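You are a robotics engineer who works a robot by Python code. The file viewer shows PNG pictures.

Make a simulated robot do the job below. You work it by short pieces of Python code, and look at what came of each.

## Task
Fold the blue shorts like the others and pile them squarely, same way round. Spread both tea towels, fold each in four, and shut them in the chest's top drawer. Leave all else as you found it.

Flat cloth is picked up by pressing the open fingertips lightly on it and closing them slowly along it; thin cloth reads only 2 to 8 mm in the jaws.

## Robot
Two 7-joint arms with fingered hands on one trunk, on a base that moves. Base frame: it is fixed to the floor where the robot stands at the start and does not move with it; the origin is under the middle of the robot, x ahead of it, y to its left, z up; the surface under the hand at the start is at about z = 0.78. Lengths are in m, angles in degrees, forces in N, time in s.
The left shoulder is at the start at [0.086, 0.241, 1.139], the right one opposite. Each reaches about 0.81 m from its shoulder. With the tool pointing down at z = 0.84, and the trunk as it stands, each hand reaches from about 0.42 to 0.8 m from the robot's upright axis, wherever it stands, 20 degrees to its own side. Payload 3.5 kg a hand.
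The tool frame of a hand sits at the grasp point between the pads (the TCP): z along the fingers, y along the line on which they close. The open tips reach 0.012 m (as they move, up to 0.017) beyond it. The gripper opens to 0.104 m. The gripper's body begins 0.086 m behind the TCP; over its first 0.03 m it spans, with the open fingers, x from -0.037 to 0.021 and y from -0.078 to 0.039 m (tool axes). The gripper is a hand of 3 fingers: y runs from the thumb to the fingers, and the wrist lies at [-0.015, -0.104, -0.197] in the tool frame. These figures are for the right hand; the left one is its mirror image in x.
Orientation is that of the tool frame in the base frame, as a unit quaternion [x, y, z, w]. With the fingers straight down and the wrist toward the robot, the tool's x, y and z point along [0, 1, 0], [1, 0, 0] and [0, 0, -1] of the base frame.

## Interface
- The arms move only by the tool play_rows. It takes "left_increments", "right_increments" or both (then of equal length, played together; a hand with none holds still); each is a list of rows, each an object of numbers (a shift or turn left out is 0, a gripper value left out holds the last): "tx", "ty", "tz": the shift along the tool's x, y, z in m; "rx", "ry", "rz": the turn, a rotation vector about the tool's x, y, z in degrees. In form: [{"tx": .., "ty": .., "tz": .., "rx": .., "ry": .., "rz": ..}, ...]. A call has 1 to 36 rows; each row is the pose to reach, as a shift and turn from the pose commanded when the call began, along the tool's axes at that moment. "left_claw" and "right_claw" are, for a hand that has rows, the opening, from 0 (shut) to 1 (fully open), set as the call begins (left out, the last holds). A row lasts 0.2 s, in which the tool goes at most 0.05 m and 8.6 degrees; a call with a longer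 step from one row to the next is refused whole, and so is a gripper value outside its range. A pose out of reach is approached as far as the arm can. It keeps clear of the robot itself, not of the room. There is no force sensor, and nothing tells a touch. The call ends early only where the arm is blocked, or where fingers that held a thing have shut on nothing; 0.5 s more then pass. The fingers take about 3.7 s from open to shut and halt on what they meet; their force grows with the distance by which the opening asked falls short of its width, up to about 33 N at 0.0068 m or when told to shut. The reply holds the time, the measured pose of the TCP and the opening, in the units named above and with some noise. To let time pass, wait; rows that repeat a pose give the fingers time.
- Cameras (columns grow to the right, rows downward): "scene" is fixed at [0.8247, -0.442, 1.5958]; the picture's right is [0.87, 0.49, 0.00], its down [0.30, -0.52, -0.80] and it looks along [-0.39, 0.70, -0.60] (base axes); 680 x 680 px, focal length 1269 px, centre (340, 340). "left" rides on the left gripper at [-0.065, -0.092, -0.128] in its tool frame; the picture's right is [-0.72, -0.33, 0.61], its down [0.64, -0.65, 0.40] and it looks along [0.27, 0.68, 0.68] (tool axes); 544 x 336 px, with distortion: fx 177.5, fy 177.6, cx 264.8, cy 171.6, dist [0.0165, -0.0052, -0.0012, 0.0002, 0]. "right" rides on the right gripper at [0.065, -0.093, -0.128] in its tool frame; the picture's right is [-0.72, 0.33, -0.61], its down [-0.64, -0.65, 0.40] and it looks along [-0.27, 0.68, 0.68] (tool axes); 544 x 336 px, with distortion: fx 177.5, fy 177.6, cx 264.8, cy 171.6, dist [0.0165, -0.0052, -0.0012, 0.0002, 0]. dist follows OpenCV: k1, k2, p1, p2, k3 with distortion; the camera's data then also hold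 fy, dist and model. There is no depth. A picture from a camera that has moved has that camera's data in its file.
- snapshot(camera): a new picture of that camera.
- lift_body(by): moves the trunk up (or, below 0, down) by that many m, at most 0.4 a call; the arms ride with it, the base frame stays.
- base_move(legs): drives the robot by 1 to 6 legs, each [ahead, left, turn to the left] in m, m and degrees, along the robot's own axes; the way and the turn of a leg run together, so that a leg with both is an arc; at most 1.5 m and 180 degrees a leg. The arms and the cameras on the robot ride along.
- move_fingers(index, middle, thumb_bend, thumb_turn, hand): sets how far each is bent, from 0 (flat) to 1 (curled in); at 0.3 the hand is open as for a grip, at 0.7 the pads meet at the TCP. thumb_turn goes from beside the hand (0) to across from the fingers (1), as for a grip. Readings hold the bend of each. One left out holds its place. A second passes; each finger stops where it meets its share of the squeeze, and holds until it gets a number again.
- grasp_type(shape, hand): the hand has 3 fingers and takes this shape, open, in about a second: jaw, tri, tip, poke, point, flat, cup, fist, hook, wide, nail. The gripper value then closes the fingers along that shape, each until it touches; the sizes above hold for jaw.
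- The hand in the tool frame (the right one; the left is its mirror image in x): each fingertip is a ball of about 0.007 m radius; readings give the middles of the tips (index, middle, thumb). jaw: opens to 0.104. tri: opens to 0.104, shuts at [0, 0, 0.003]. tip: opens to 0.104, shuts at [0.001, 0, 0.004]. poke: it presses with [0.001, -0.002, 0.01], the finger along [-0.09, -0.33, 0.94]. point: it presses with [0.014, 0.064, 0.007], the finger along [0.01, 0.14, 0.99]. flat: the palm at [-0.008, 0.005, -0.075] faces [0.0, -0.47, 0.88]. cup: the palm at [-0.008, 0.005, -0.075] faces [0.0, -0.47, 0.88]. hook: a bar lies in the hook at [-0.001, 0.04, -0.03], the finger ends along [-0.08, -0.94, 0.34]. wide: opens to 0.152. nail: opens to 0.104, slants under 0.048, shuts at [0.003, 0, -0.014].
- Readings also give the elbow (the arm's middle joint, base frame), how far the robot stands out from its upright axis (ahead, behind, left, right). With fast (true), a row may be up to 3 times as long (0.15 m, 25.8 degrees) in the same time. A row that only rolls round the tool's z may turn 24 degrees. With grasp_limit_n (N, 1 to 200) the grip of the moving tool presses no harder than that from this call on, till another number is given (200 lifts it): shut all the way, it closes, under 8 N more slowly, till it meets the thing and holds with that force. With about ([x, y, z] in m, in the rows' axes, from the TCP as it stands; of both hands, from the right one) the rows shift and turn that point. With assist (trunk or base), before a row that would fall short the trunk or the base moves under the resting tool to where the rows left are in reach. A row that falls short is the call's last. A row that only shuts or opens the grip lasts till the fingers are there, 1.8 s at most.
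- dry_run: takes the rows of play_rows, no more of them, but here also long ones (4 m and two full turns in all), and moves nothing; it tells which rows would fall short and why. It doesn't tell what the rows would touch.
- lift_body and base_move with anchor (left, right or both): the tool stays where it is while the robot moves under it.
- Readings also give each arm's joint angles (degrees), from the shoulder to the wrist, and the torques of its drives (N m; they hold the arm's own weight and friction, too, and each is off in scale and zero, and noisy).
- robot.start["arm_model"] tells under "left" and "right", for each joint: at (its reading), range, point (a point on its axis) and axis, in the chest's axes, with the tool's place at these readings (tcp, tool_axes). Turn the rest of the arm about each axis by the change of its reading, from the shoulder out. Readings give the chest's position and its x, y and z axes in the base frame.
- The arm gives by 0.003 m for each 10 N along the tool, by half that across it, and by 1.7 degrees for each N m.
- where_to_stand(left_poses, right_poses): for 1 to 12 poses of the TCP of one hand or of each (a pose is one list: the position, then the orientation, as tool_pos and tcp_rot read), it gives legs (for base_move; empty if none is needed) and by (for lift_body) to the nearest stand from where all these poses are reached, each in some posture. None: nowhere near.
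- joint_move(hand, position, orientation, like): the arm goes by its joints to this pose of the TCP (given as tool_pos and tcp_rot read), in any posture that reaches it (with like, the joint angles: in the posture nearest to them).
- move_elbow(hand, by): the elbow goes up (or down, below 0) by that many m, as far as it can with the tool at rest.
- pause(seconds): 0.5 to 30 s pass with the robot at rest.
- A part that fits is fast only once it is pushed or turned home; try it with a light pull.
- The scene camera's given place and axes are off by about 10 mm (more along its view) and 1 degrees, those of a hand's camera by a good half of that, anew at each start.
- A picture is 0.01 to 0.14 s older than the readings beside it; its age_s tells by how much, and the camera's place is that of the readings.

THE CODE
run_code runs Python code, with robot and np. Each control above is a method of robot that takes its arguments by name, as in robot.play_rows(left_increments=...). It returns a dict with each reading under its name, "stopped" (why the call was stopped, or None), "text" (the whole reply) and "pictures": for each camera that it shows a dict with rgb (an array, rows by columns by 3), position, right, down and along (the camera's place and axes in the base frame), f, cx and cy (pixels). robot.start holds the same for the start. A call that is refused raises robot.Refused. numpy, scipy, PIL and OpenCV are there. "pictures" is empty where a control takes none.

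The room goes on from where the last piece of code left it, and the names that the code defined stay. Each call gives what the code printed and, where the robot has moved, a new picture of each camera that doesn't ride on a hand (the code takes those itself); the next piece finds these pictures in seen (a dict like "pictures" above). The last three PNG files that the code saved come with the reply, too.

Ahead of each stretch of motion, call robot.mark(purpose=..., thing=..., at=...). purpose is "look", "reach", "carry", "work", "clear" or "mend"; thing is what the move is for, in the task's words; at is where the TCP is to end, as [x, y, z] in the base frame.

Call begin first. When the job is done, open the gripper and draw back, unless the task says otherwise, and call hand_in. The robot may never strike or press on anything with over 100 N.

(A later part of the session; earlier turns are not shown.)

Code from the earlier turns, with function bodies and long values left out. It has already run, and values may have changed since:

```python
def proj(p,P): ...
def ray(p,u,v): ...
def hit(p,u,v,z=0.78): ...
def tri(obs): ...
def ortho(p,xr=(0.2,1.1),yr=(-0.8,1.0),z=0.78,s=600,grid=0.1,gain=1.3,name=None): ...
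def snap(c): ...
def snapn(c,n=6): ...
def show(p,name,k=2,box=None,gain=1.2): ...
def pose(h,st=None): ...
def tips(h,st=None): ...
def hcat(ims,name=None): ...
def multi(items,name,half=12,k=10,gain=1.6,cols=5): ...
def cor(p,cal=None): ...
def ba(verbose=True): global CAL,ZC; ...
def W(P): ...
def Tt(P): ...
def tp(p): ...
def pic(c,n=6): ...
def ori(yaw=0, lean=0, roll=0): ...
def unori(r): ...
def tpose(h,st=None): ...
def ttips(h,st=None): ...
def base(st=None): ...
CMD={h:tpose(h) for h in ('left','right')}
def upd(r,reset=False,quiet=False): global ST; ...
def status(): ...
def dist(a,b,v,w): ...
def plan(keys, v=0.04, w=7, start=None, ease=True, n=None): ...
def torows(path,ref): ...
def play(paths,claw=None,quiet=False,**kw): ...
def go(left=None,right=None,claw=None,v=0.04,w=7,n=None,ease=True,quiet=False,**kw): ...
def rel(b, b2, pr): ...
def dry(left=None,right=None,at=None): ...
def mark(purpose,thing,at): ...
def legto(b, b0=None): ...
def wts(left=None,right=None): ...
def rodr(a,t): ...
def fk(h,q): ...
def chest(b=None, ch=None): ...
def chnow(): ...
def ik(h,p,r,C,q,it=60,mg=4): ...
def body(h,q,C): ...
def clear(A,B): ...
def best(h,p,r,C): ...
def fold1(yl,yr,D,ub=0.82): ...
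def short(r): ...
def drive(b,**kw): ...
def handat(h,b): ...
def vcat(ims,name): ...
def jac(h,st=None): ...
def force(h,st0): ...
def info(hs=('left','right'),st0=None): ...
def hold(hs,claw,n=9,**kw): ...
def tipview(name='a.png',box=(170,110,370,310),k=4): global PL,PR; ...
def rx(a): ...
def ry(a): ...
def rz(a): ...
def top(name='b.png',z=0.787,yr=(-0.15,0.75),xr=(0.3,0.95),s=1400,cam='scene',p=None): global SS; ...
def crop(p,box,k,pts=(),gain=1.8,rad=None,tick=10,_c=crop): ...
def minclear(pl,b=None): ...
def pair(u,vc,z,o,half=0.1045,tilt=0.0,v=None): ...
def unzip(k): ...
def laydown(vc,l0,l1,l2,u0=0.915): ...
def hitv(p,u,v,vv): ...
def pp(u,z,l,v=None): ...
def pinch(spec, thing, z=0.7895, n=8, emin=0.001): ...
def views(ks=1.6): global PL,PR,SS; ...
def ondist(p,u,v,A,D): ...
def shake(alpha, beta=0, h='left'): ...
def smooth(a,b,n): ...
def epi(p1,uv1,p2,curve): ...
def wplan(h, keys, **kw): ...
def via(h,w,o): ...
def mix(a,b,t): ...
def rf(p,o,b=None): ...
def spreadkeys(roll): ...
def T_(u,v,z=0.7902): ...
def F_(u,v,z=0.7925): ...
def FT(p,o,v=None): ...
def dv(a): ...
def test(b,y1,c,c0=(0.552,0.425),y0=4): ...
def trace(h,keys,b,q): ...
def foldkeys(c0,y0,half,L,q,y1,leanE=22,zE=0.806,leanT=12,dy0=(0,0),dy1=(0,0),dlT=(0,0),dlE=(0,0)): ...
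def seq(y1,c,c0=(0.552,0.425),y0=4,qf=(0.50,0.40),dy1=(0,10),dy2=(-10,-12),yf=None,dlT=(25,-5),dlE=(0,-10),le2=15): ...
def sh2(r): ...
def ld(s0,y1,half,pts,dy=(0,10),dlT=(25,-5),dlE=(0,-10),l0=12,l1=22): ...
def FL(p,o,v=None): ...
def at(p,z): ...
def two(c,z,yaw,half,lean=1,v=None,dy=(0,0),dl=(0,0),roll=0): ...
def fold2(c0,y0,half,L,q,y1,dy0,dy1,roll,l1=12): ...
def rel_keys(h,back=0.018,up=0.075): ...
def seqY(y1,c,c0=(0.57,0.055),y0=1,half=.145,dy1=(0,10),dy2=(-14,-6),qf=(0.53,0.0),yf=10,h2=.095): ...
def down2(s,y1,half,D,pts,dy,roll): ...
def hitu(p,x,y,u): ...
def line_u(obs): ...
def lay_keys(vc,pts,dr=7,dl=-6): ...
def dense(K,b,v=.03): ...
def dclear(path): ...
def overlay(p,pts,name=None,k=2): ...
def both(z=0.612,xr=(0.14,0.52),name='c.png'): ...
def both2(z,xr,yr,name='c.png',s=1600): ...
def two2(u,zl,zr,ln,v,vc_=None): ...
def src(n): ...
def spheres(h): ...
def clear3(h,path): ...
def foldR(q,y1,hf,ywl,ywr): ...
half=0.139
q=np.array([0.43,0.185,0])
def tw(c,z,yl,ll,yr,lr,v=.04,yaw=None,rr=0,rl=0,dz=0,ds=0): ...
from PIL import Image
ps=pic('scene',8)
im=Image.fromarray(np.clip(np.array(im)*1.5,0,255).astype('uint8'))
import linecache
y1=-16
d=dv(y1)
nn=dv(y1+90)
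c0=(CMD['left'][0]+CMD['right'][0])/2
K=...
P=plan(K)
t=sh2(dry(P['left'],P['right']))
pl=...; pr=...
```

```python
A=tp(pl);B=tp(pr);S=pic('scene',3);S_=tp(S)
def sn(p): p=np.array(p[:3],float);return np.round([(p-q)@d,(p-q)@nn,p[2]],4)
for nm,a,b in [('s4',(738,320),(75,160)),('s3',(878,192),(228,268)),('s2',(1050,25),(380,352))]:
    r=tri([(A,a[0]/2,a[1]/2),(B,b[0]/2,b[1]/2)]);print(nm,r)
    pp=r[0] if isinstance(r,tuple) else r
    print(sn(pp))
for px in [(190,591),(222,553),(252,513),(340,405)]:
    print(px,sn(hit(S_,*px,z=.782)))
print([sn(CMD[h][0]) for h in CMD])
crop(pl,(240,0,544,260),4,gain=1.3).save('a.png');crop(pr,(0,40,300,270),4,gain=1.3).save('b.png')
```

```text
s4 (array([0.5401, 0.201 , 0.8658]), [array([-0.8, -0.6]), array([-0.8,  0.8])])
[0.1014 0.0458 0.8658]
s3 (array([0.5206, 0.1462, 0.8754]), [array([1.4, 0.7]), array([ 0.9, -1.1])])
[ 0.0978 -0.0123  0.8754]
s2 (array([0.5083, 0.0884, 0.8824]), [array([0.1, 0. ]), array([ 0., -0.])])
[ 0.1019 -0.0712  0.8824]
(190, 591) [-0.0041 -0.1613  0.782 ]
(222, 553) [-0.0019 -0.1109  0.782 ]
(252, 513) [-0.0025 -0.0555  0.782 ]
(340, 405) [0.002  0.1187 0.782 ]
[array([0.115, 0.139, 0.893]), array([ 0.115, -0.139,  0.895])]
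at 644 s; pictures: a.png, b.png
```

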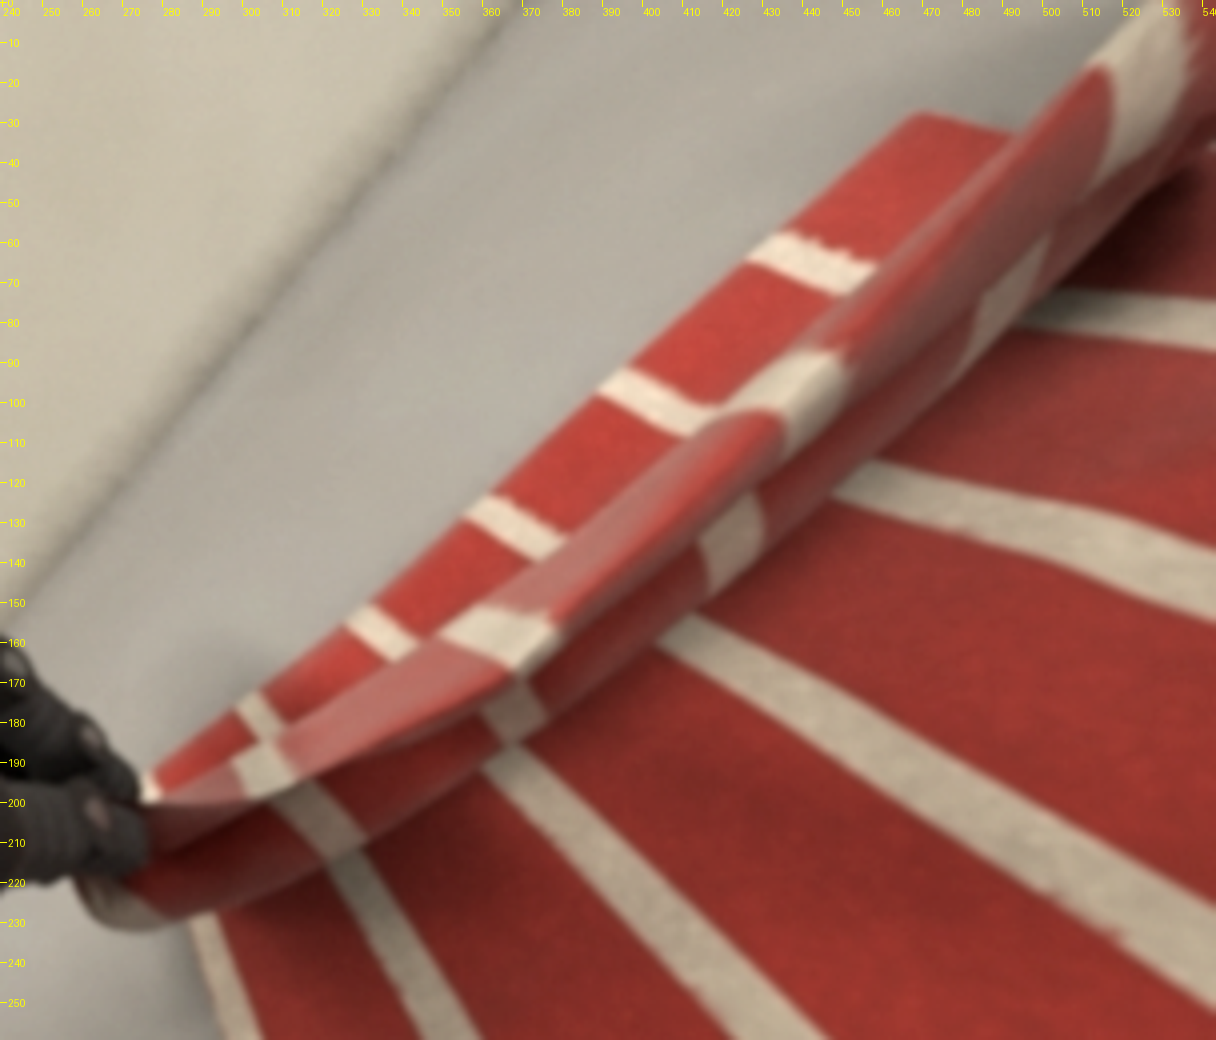

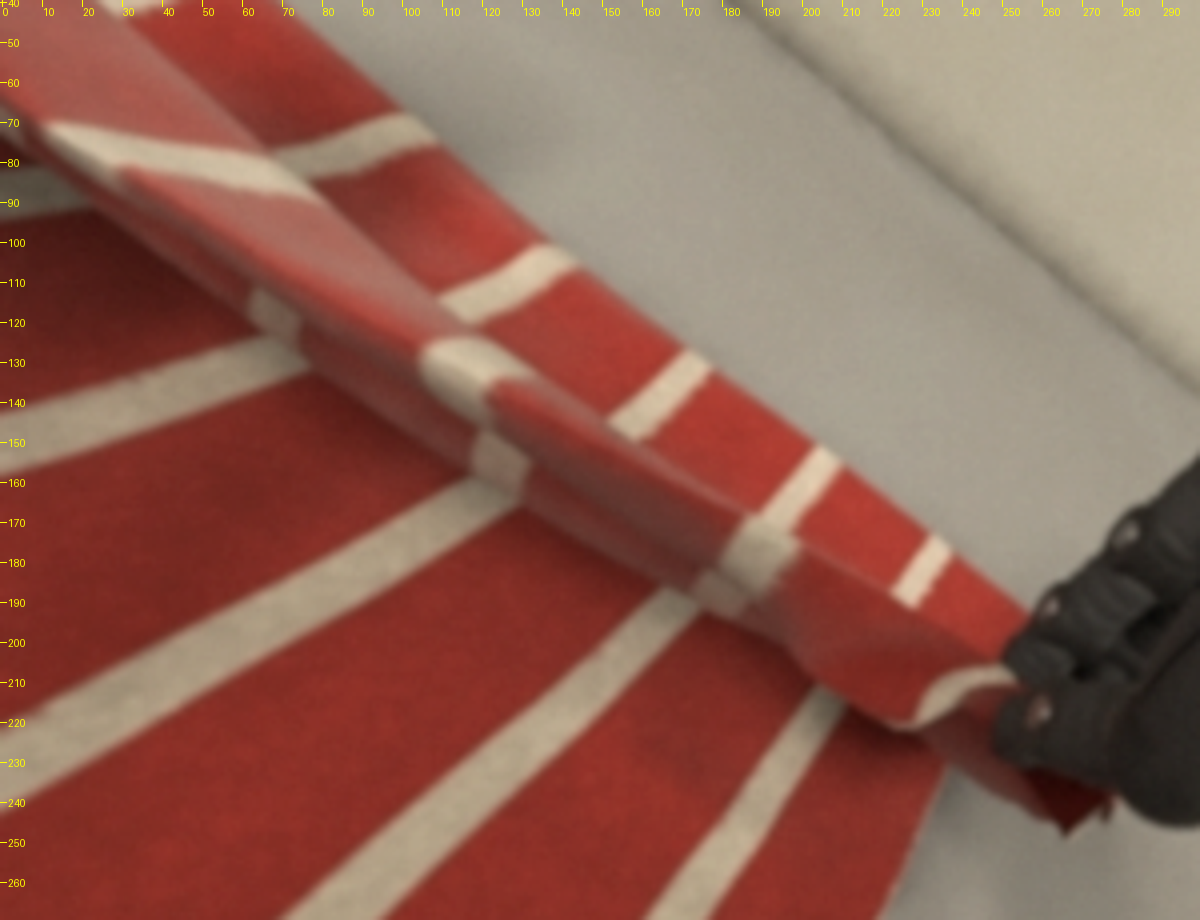

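```python
q2=q+nn*0.0155
K=unzip([tw(q+nn*.008+d*.07,0.862,-17,4,-15,3,dz=.0,v=.025),tw(q2+d*.024,0.826,-17,-6,-15,-6,dz=-.003,ds=-.004,v=.022)])
P=plan(K);t=sh2(dry(P['left'],P['right']));print(len(P['left']),minclear(P),t)
if t=='OK':
    mark('work','red tea towel',K['right'][-1][0]);play(P);info()
    pr=pic('right',4);pl=pic('left',4);overlay(pr,[],'b.png');overlay(pl,[],'c.png');top('a.png',yr=(-0.1,0.45),xr=(0.3,0.8),s=1600,z=.782);
```

```text
7 0.101 OK
left [0.4959 0.3272 0.8266] [-17.   -5.9   0.2] err mm [0.2 0.3 0.6] w 0.0 tipz [0.8215 0.8242 0.8229] elb [0.31 0.62 1.02]
right [0.4145 0.0602 0.8227] [-15.   -6.1   0.1] err mm [-0.7 -0.6 -0.3] w 0.0 tipz [0.8179 0.8181 0.8206] elb [ 0.25 -0.18  1.13]
t 645.8 base [-0.0417  0.2632 -5.4   ] chest [0.0241 0.2605 1.1431]
  left cmdz 0.8260 err [0.2 0.3 0.6] w 0.0 tips [[3.2, 4.8], [-1.8, 2.6], [-8.2, 4.6]] low [0.8145 0.8172 0.8159] F 
  right cmdz 0.8230 err [-0.7 -0.6 -0.3] w 0.0 tips [[0.8, 4.8], [0.6, 4.5], [-12.5, 3.4]] low [0.8109 0.8111 0.8136] F
at 646 s; pictures: scene, b.png, c.png, a.png
```

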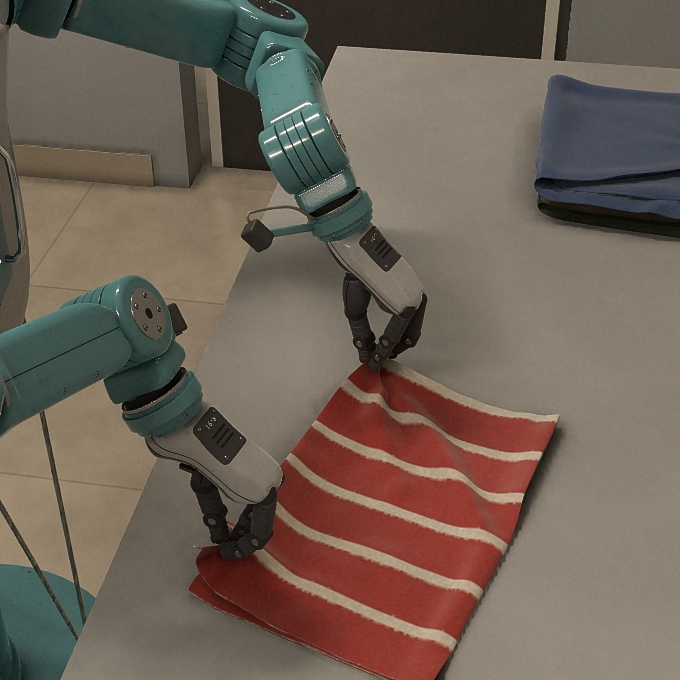

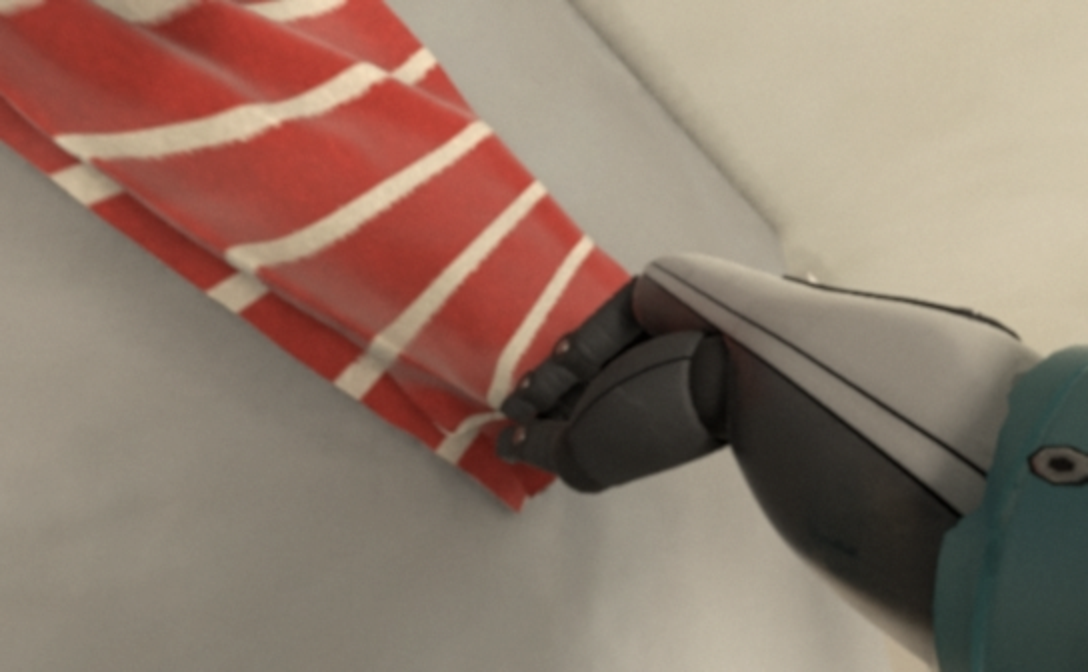

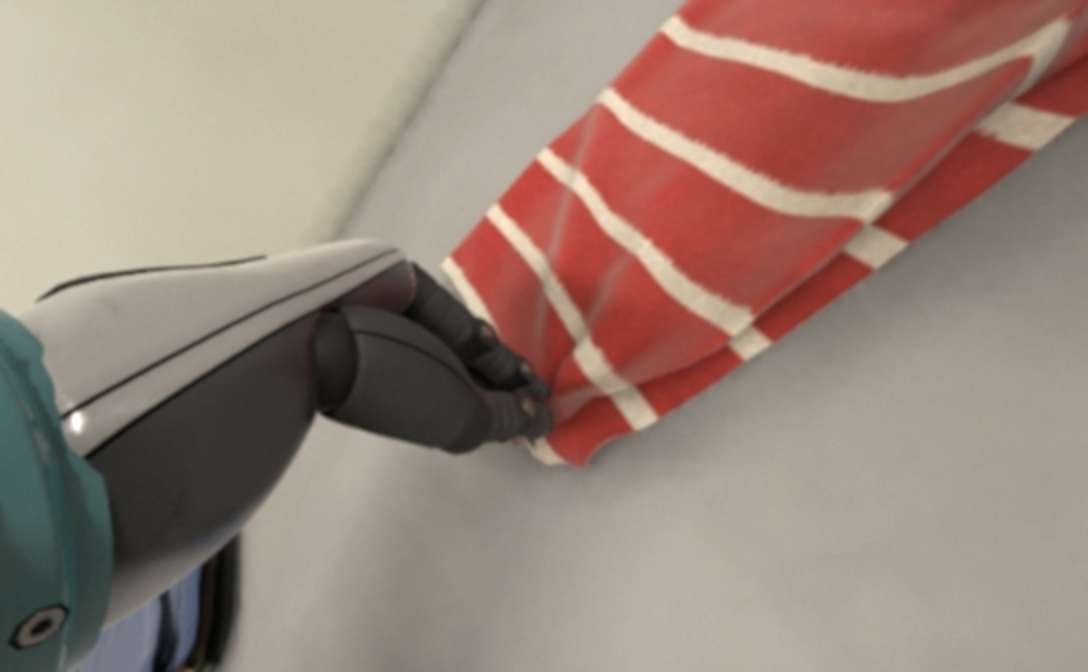

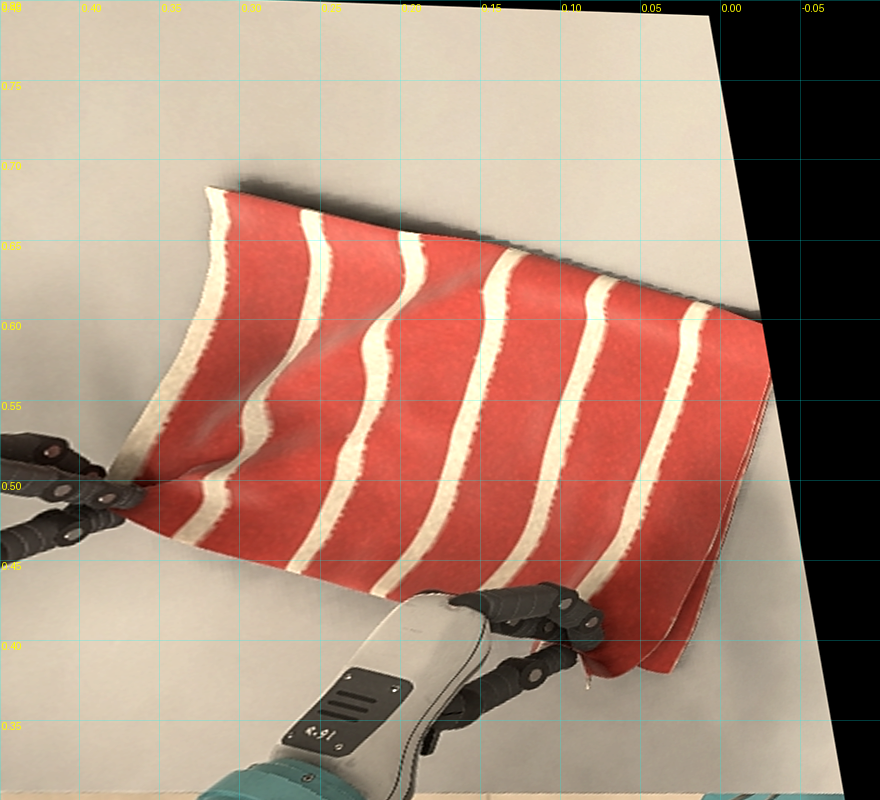

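```python
A=tp(pl);B=tp(pr);S=pic('scene',4);S_=tp(S)
crop(pl,(245,0,544,250),4,gain=1.3).save('a.png');crop(pr,(0,40,300,270),4,gain=1.3).save('b.png');crop(S,(170,340,420,640),4,gain=1.6).save('c.png')
```

```text
at 646 s; pictures: a.png, b.png, c.png
```

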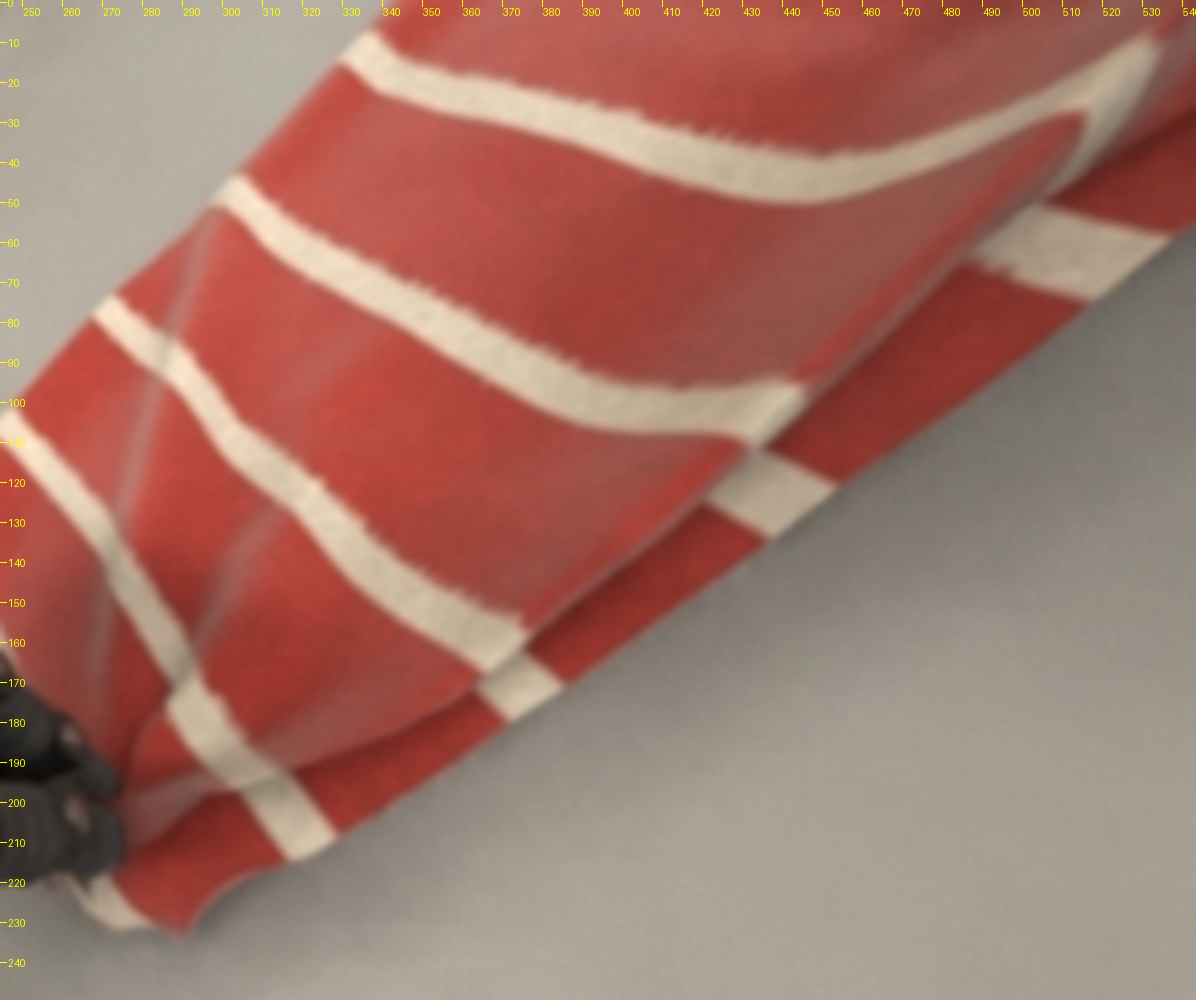

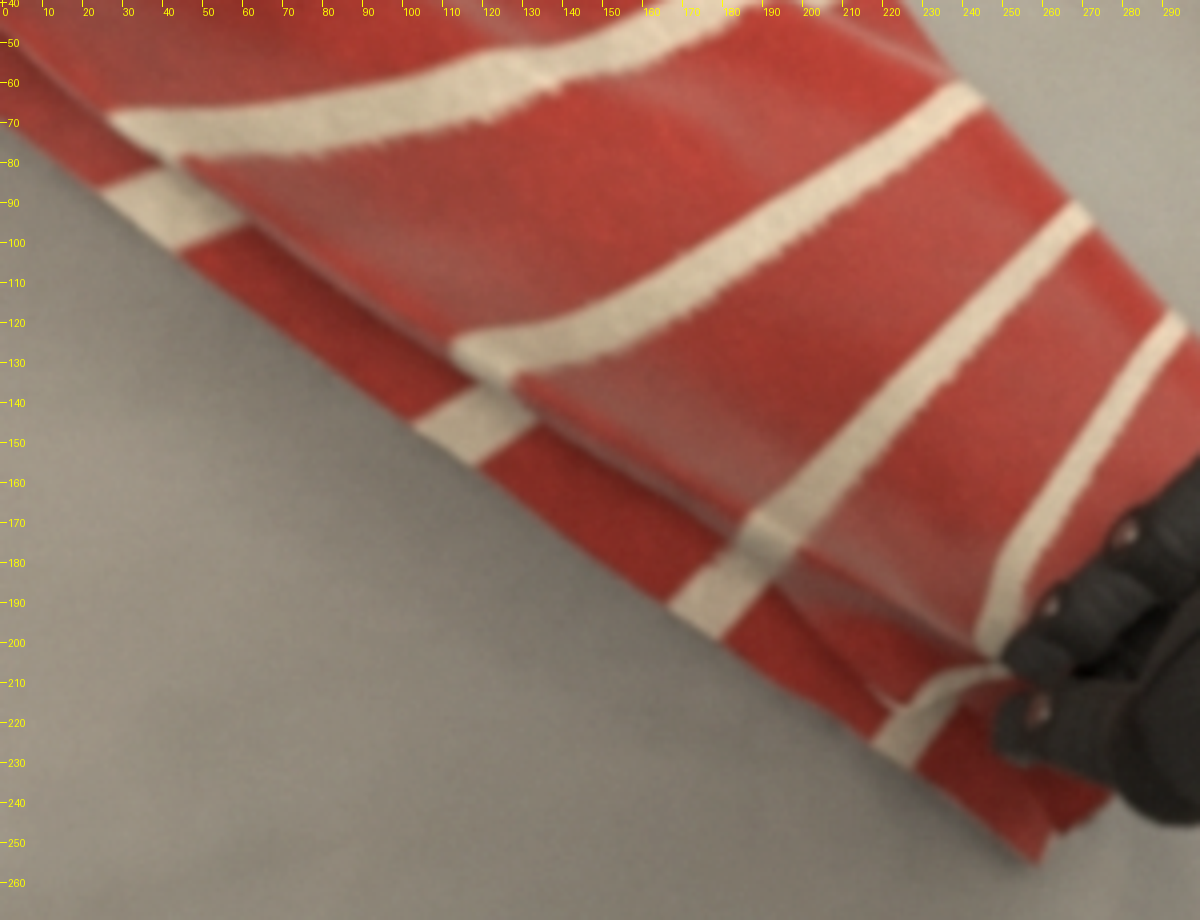

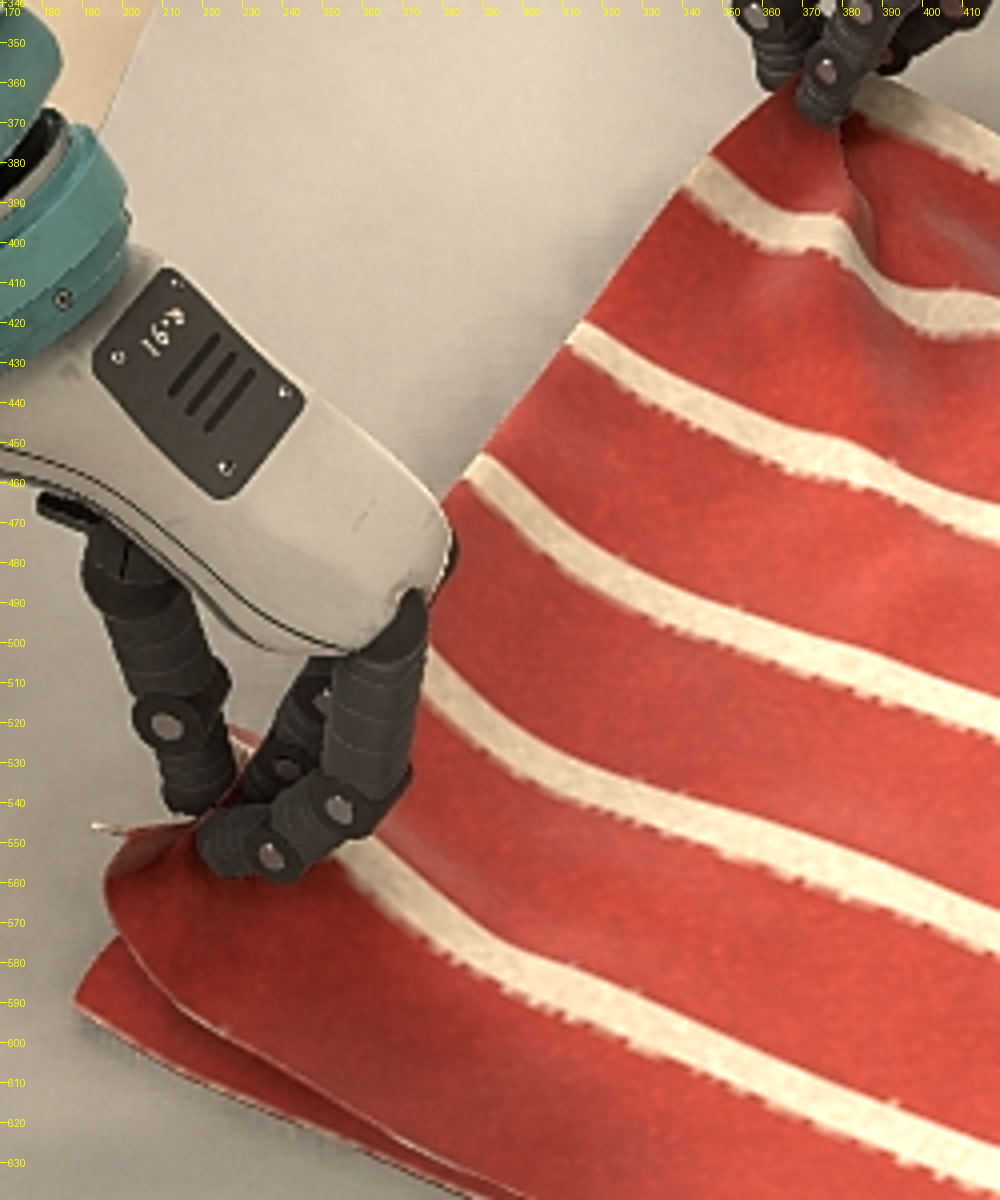

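```python
def T(*o):
    r=tri(list(o));return sn(r[0]),np.round(np.array(r[1]),1).tolist()
print('s3 ridge',T((A,438,101),(B,119,129),(S_,288.5,456)))
print('s3 end',T((A,427,118),(B,127,139)))
print('s2 ridge',T((A,523,18),(B,191,172)))
print('s2 end',T((A,496,57),(B,188,184)))
print('s4 ridge',T((A,371,162),(B,35,73),(S_,313,423)))
print('s4 end',T((A,369,166),(B,50,87)))
print('s5',sn(tri([(A,308,195),(S_,343,382)])[0]),tri([(A,308,195),(S_,343,382)])[1])
print('lower s3',T((A,445,127),(B,110,151)),'lower s2',T((A,527,66),(B,172,195)),'lower s4',T((A,378,175),(B,33,95)))
print('C2 hump', [sn(hit(A,*p_,z=z_)) for p_,z_ in [((291,233),.785),((275,231),.787)]])
print('fold',[sn(hit(S_,*p_,z=.792)) for p_ in [(558,416),(523,497),(483,595),(455,645)]])
```

```text
s3 ridge (array([0.0033, 0.0038, 0.8068]), [[-1.5, 1.5], [2.2, -0.3], [-1.3, -0.5]])
s3 end (array([0.0082, 0.0041, 0.783 ]), [[-0.4, -0.3], [-0.4, 0.3]])
s2 ridge (array([ 0.0066, -0.0545,  0.8159]), [[1.0, 0.6], [0.5, -0.6]])
s2 end (array([ 0.0125, -0.0589,  0.7783]), [[2.1, 1.1], [1.1, -1.3]])
s4 ridge (array([0.0001, 0.062 , 0.8016]), [[-0.8, 0.3], [1.8, 1.1], [-0.4, -0.6]])
s4 end (array([0.0041, 0.0624, 0.786 ]), [[0.0, 0.0], [0.0, -0.0]])
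s5 [0.0061 0.1175 0.814 ] [array([-0., -0.]), array([-0.,  0.])]
lower s3 (array([-0.0072,  0.0039,  0.7827]), [[0.6, 0.4], [0.5, -0.4]]) lower s2 (array([-0.0073, -0.0551,  0.7827]), [[0.9, 0.4], [0.4, -0.5]]) lower s4 (array([-0.0068,  0.0628,  0.7839]), [[0.5, 0.4], [0.7, -0.4]])
C2 hump [array([-0.0016,  0.161 ,  0.785 ]), array([0.0099, 0.1756, 0.787 ])]
fold [array([0.2091, 0.1862, 0.792 ]), array([0.2165, 0.062 , 0.792 ]), array([ 0.2259, -0.0651,  0.792 ]), array([ 0.2246, -0.1249,  0.792 ])]
at 646 s; pictures: none, as the robot has not moved
```

```python
K=unzip([tw(q2+d*.022,0.843,-17,-22,-15,-22,dz=-.002,ds=-.002,v=.012)])
P=plan(K,w=5);t=sh2(dry(P['left'],P['right']));print(len(P['left']),minclear(P),t)
if t=='OK':
    mark('work','red tea towel',K['right'][-1][0]);play(P);info()
    pr=pic('right',4);pl=pic('left',4);S=pic('scene',4);A=tp(pl);B=tp(pr);S_=tp(S)
    crop(pl,(245,0,544,250),4,gain=1.3).save('a.png');crop(pr,(0,40,300,270),4,gain=1.3).save('b.png');crop(S,(170,340,420,640),4,gain=1.6).save('c.png')
```

```text
5 0.099 OK
left [0.4934 0.3275 0.8437] [-17.1 -22.    0.2] err mm [-0.3  0.   0.7] w 0.0 tipz [0.838  0.842  0.8425] elb [0.34 0.59 1.04]
right [0.4144 0.0608 0.8412] [-15.  -22.    0.4] err mm [-0.8 -0.   0.2] w 0.0 tipz [0.8365 0.8367 0.8435] elb [ 0.25 -0.18  1.14]
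t 647.4 base [-0.0417  0.2632 -5.4   ] chest [0.024  0.2607 1.1431]
  left cmdz 0.8430 err [-0.3  0.   0.7] w 0.0 tips [[3.2, 4.8], [-1.8, 2.6], [-8.2, 4.6]] low [0.831  0.835  0.8355] F 
  right cmdz 0.8410 err [-0.8 -0.   0.2] w 0.0 tips [[0.8, 4.8], [0.6, 4.5], [-13.1, 2.8]] low [0.8295 0.8297 0.8365] F
at 648 s; pictures: scene, a.png, b.png, c.png
```

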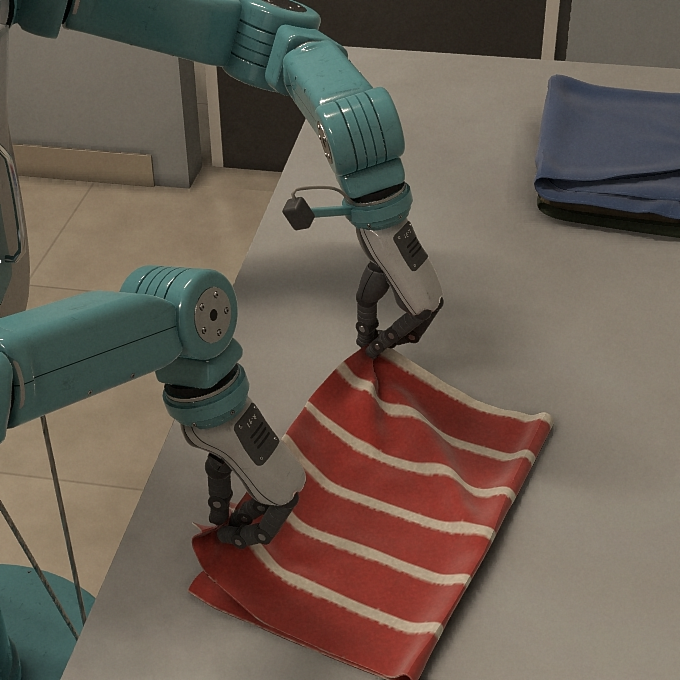

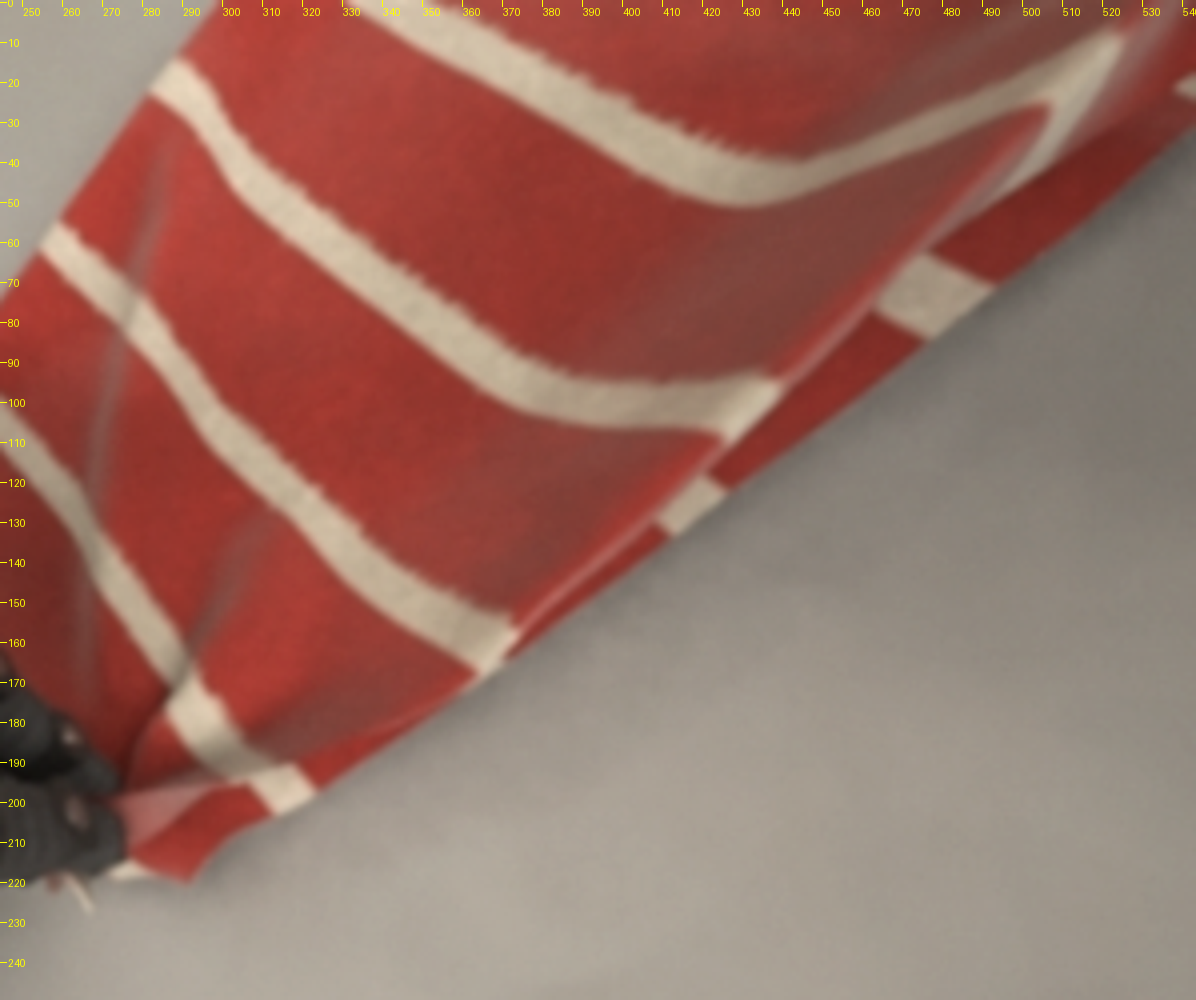

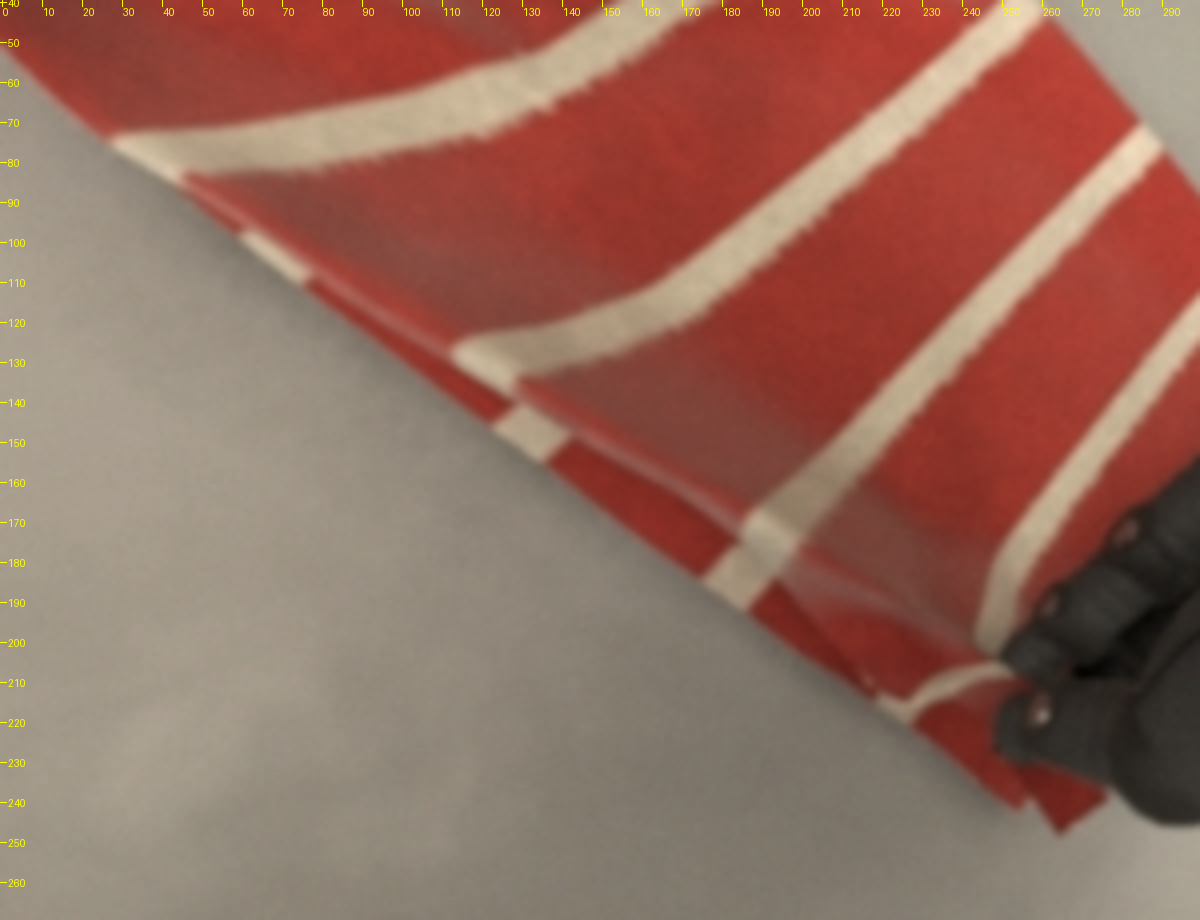

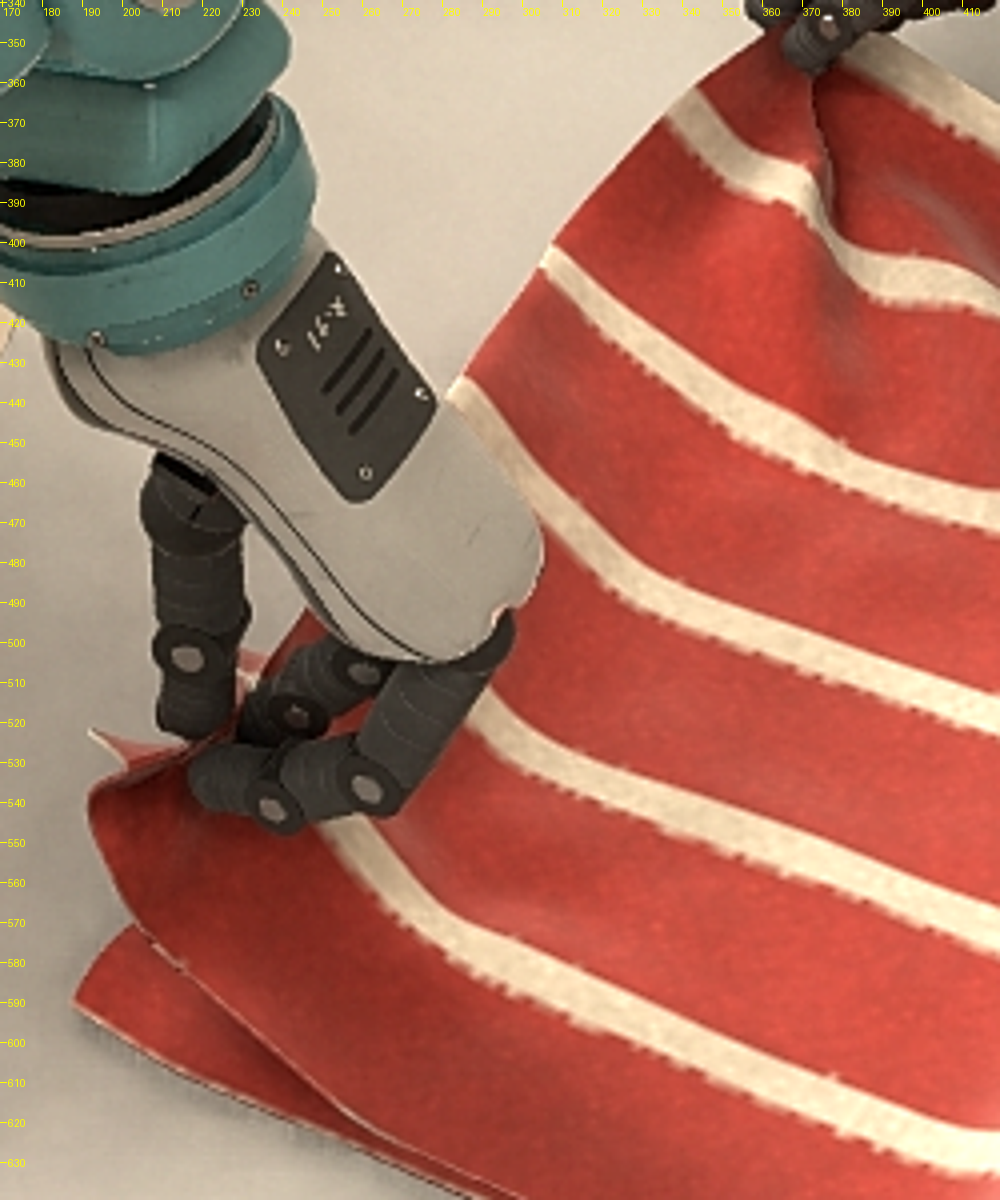

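```python
print('s3 ridge',T((A,432,100),(B,120,129),(S_,283,437)))
print('s2 ridge',T((A,517,16),(B,191,172)))
print('s2 end',T((A,490,50),(B,188,183)))
print('s4 ridge',T((A,369,162),(B,35,77),(S_,306,404)))
print('s5',T((A,309,193),(S_,339,365)))
print('R corner',T((B,264,248),(S_,192,523)))
print('lower s3',T((A,419,129),(B,128,150)),'lower s2',T((A,485,78),(B,180,188)))
print('fold',[sn(hit(S_,*p_,z=.792)) for p_ in [(551,420),(514,492),(469,580),(442,629)]])
top('a.png',p=S,yr=(-0.1,0.45),xr=(0.3,0.8),s=1600,z=.785);
```

```text
s3 ridge (array([-0.0005,  0.004 ,  0.8291]), [[-0.7, 0.7], [1.7, 0.8], [-0.0, -0.9]])
s2 ridge (array([ 0.0053, -0.0539,  0.8381]), [[0.5, 0.3], [0.3, -0.3]])
s2 end (array([ 0.0024, -0.0575,  0.8047]), [[3.6, 1.7], [1.7, -2.2]])
s4 ridge (array([-0.0068,  0.0622,  0.8234]), [[-0.9, 0.0], [2.0, 1.7], [-0.2, -1.0]])
s5 (array([0.0022, 0.1156, 0.8353]), [[-0.5, -0.1], [-0.4, 0.1]])
R corner (array([-0.0087, -0.1428,  0.8449]), [[0.1, -0.8], [-0.8, -0.1]])
lower s3 (array([-0.0073,  0.0048,  0.7827]), [[-0.1, -0.1], [-0.1, 0.1]]) lower s2 (array([-0.0072, -0.0549,  0.7827]), [[0.0, 0.0], [0.0, -0.0]])
fold [array([0.2048, 0.1773, 0.792 ]), array([0.2068, 0.0646, 0.792 ]), array([ 0.2091, -0.0545,  0.792 ]), array([ 0.2089, -0.1141,  0.792 ])]
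at 648 s; pictures: a.png
```

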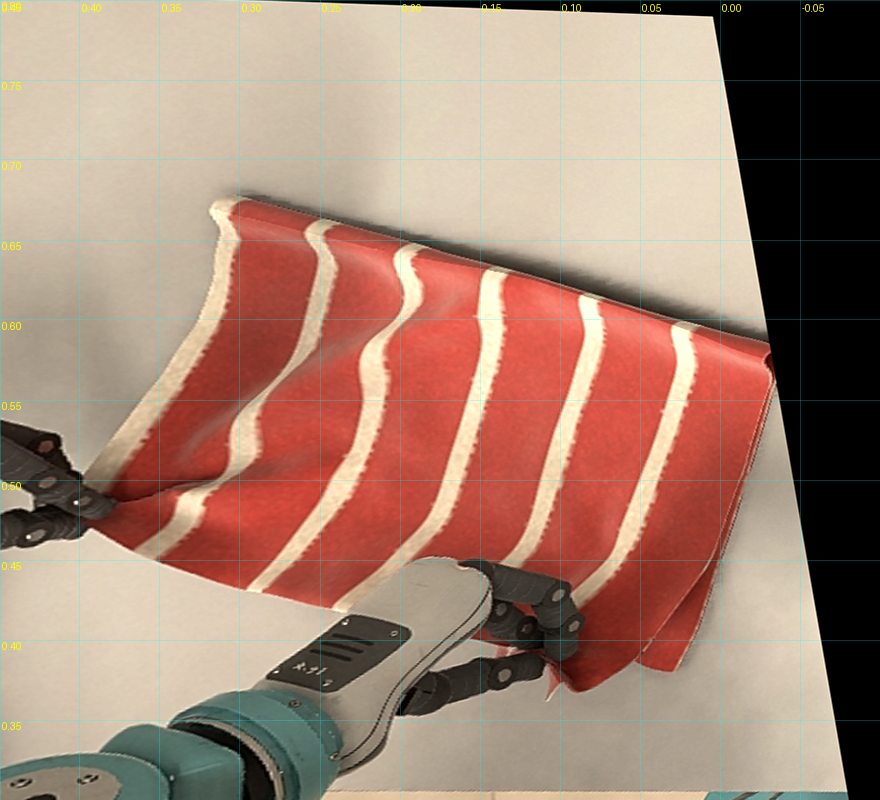

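```python
K=unzip([tw(q2+d*.022,0.827,-17,-23,-15,-23,dz=-.004,ds=-.002,v=.008),tw(q2+d*.036,0.818,-17,-22,-15,-22,dz=-.003,ds=-.003,v=.008),tw(q2+d*.049,0.809,-17,-18,-15,-18,dz=-.001,ds=-.004,v=.008)])
P=plan(K,w=5);t=sh2(dry(P['left'],P['right']));print(len(P['left']),minclear(P),t)
if t=='OK':
    mark('work','red tea towel',K['right'][-1][0]);play(P);info()
    pr=pic('right',4);pl=pic('left',4);S=pic('scene',4);A=tp(pl);B=tp(pr);S_=tp(S)
    crop(pl,(245,0,544,280),4,gain=1.3).save('a.png');crop(pr,(0,40,300,300),4,gain=1.3).save('b.png');top('c.png',p=S,yr=(-0.1,0.45),xr=(0.3,0.8),s=1600,z=.785);
```

```text
8 0.099 OK
left [0.5193 0.3197 0.8095] [-17.  -18.1   0.1] err mm [-0.4 -0.3  0.5] w 0.0 tipz [0.8039 0.8076 0.8077] elb [0.34 0.58 1.02]
right [0.4389 0.0538 0.808 ] [-14.9 -18.1   0.3] err mm [-0.3 -0.1  0. ] w 0.0 tipz [0.8032 0.8035 0.8089] elb [ 0.26 -0.17  1.13]
t 649.5 base [-0.0417  0.2632 -5.4   ] chest [0.0245 0.2604 1.142 ]
  left cmdz 0.8090 err [-0.4 -0.3  0.5] w 0.0 tips [[3.2, 4.8], [-1.8, 2.6], [-8.2, 4.6]] low [0.7969 0.8006 0.8007] F 
  right cmdz 0.8080 err [-0.3 -0.1  0. ] w 0.0 tips [[0.8, 4.8], [0.6, 4.5], [-12.3, 3.1]] low [0.7962 0.7965 0.8019] F
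at 650 s; pictures: scene, a.png, b.png, c.png
```

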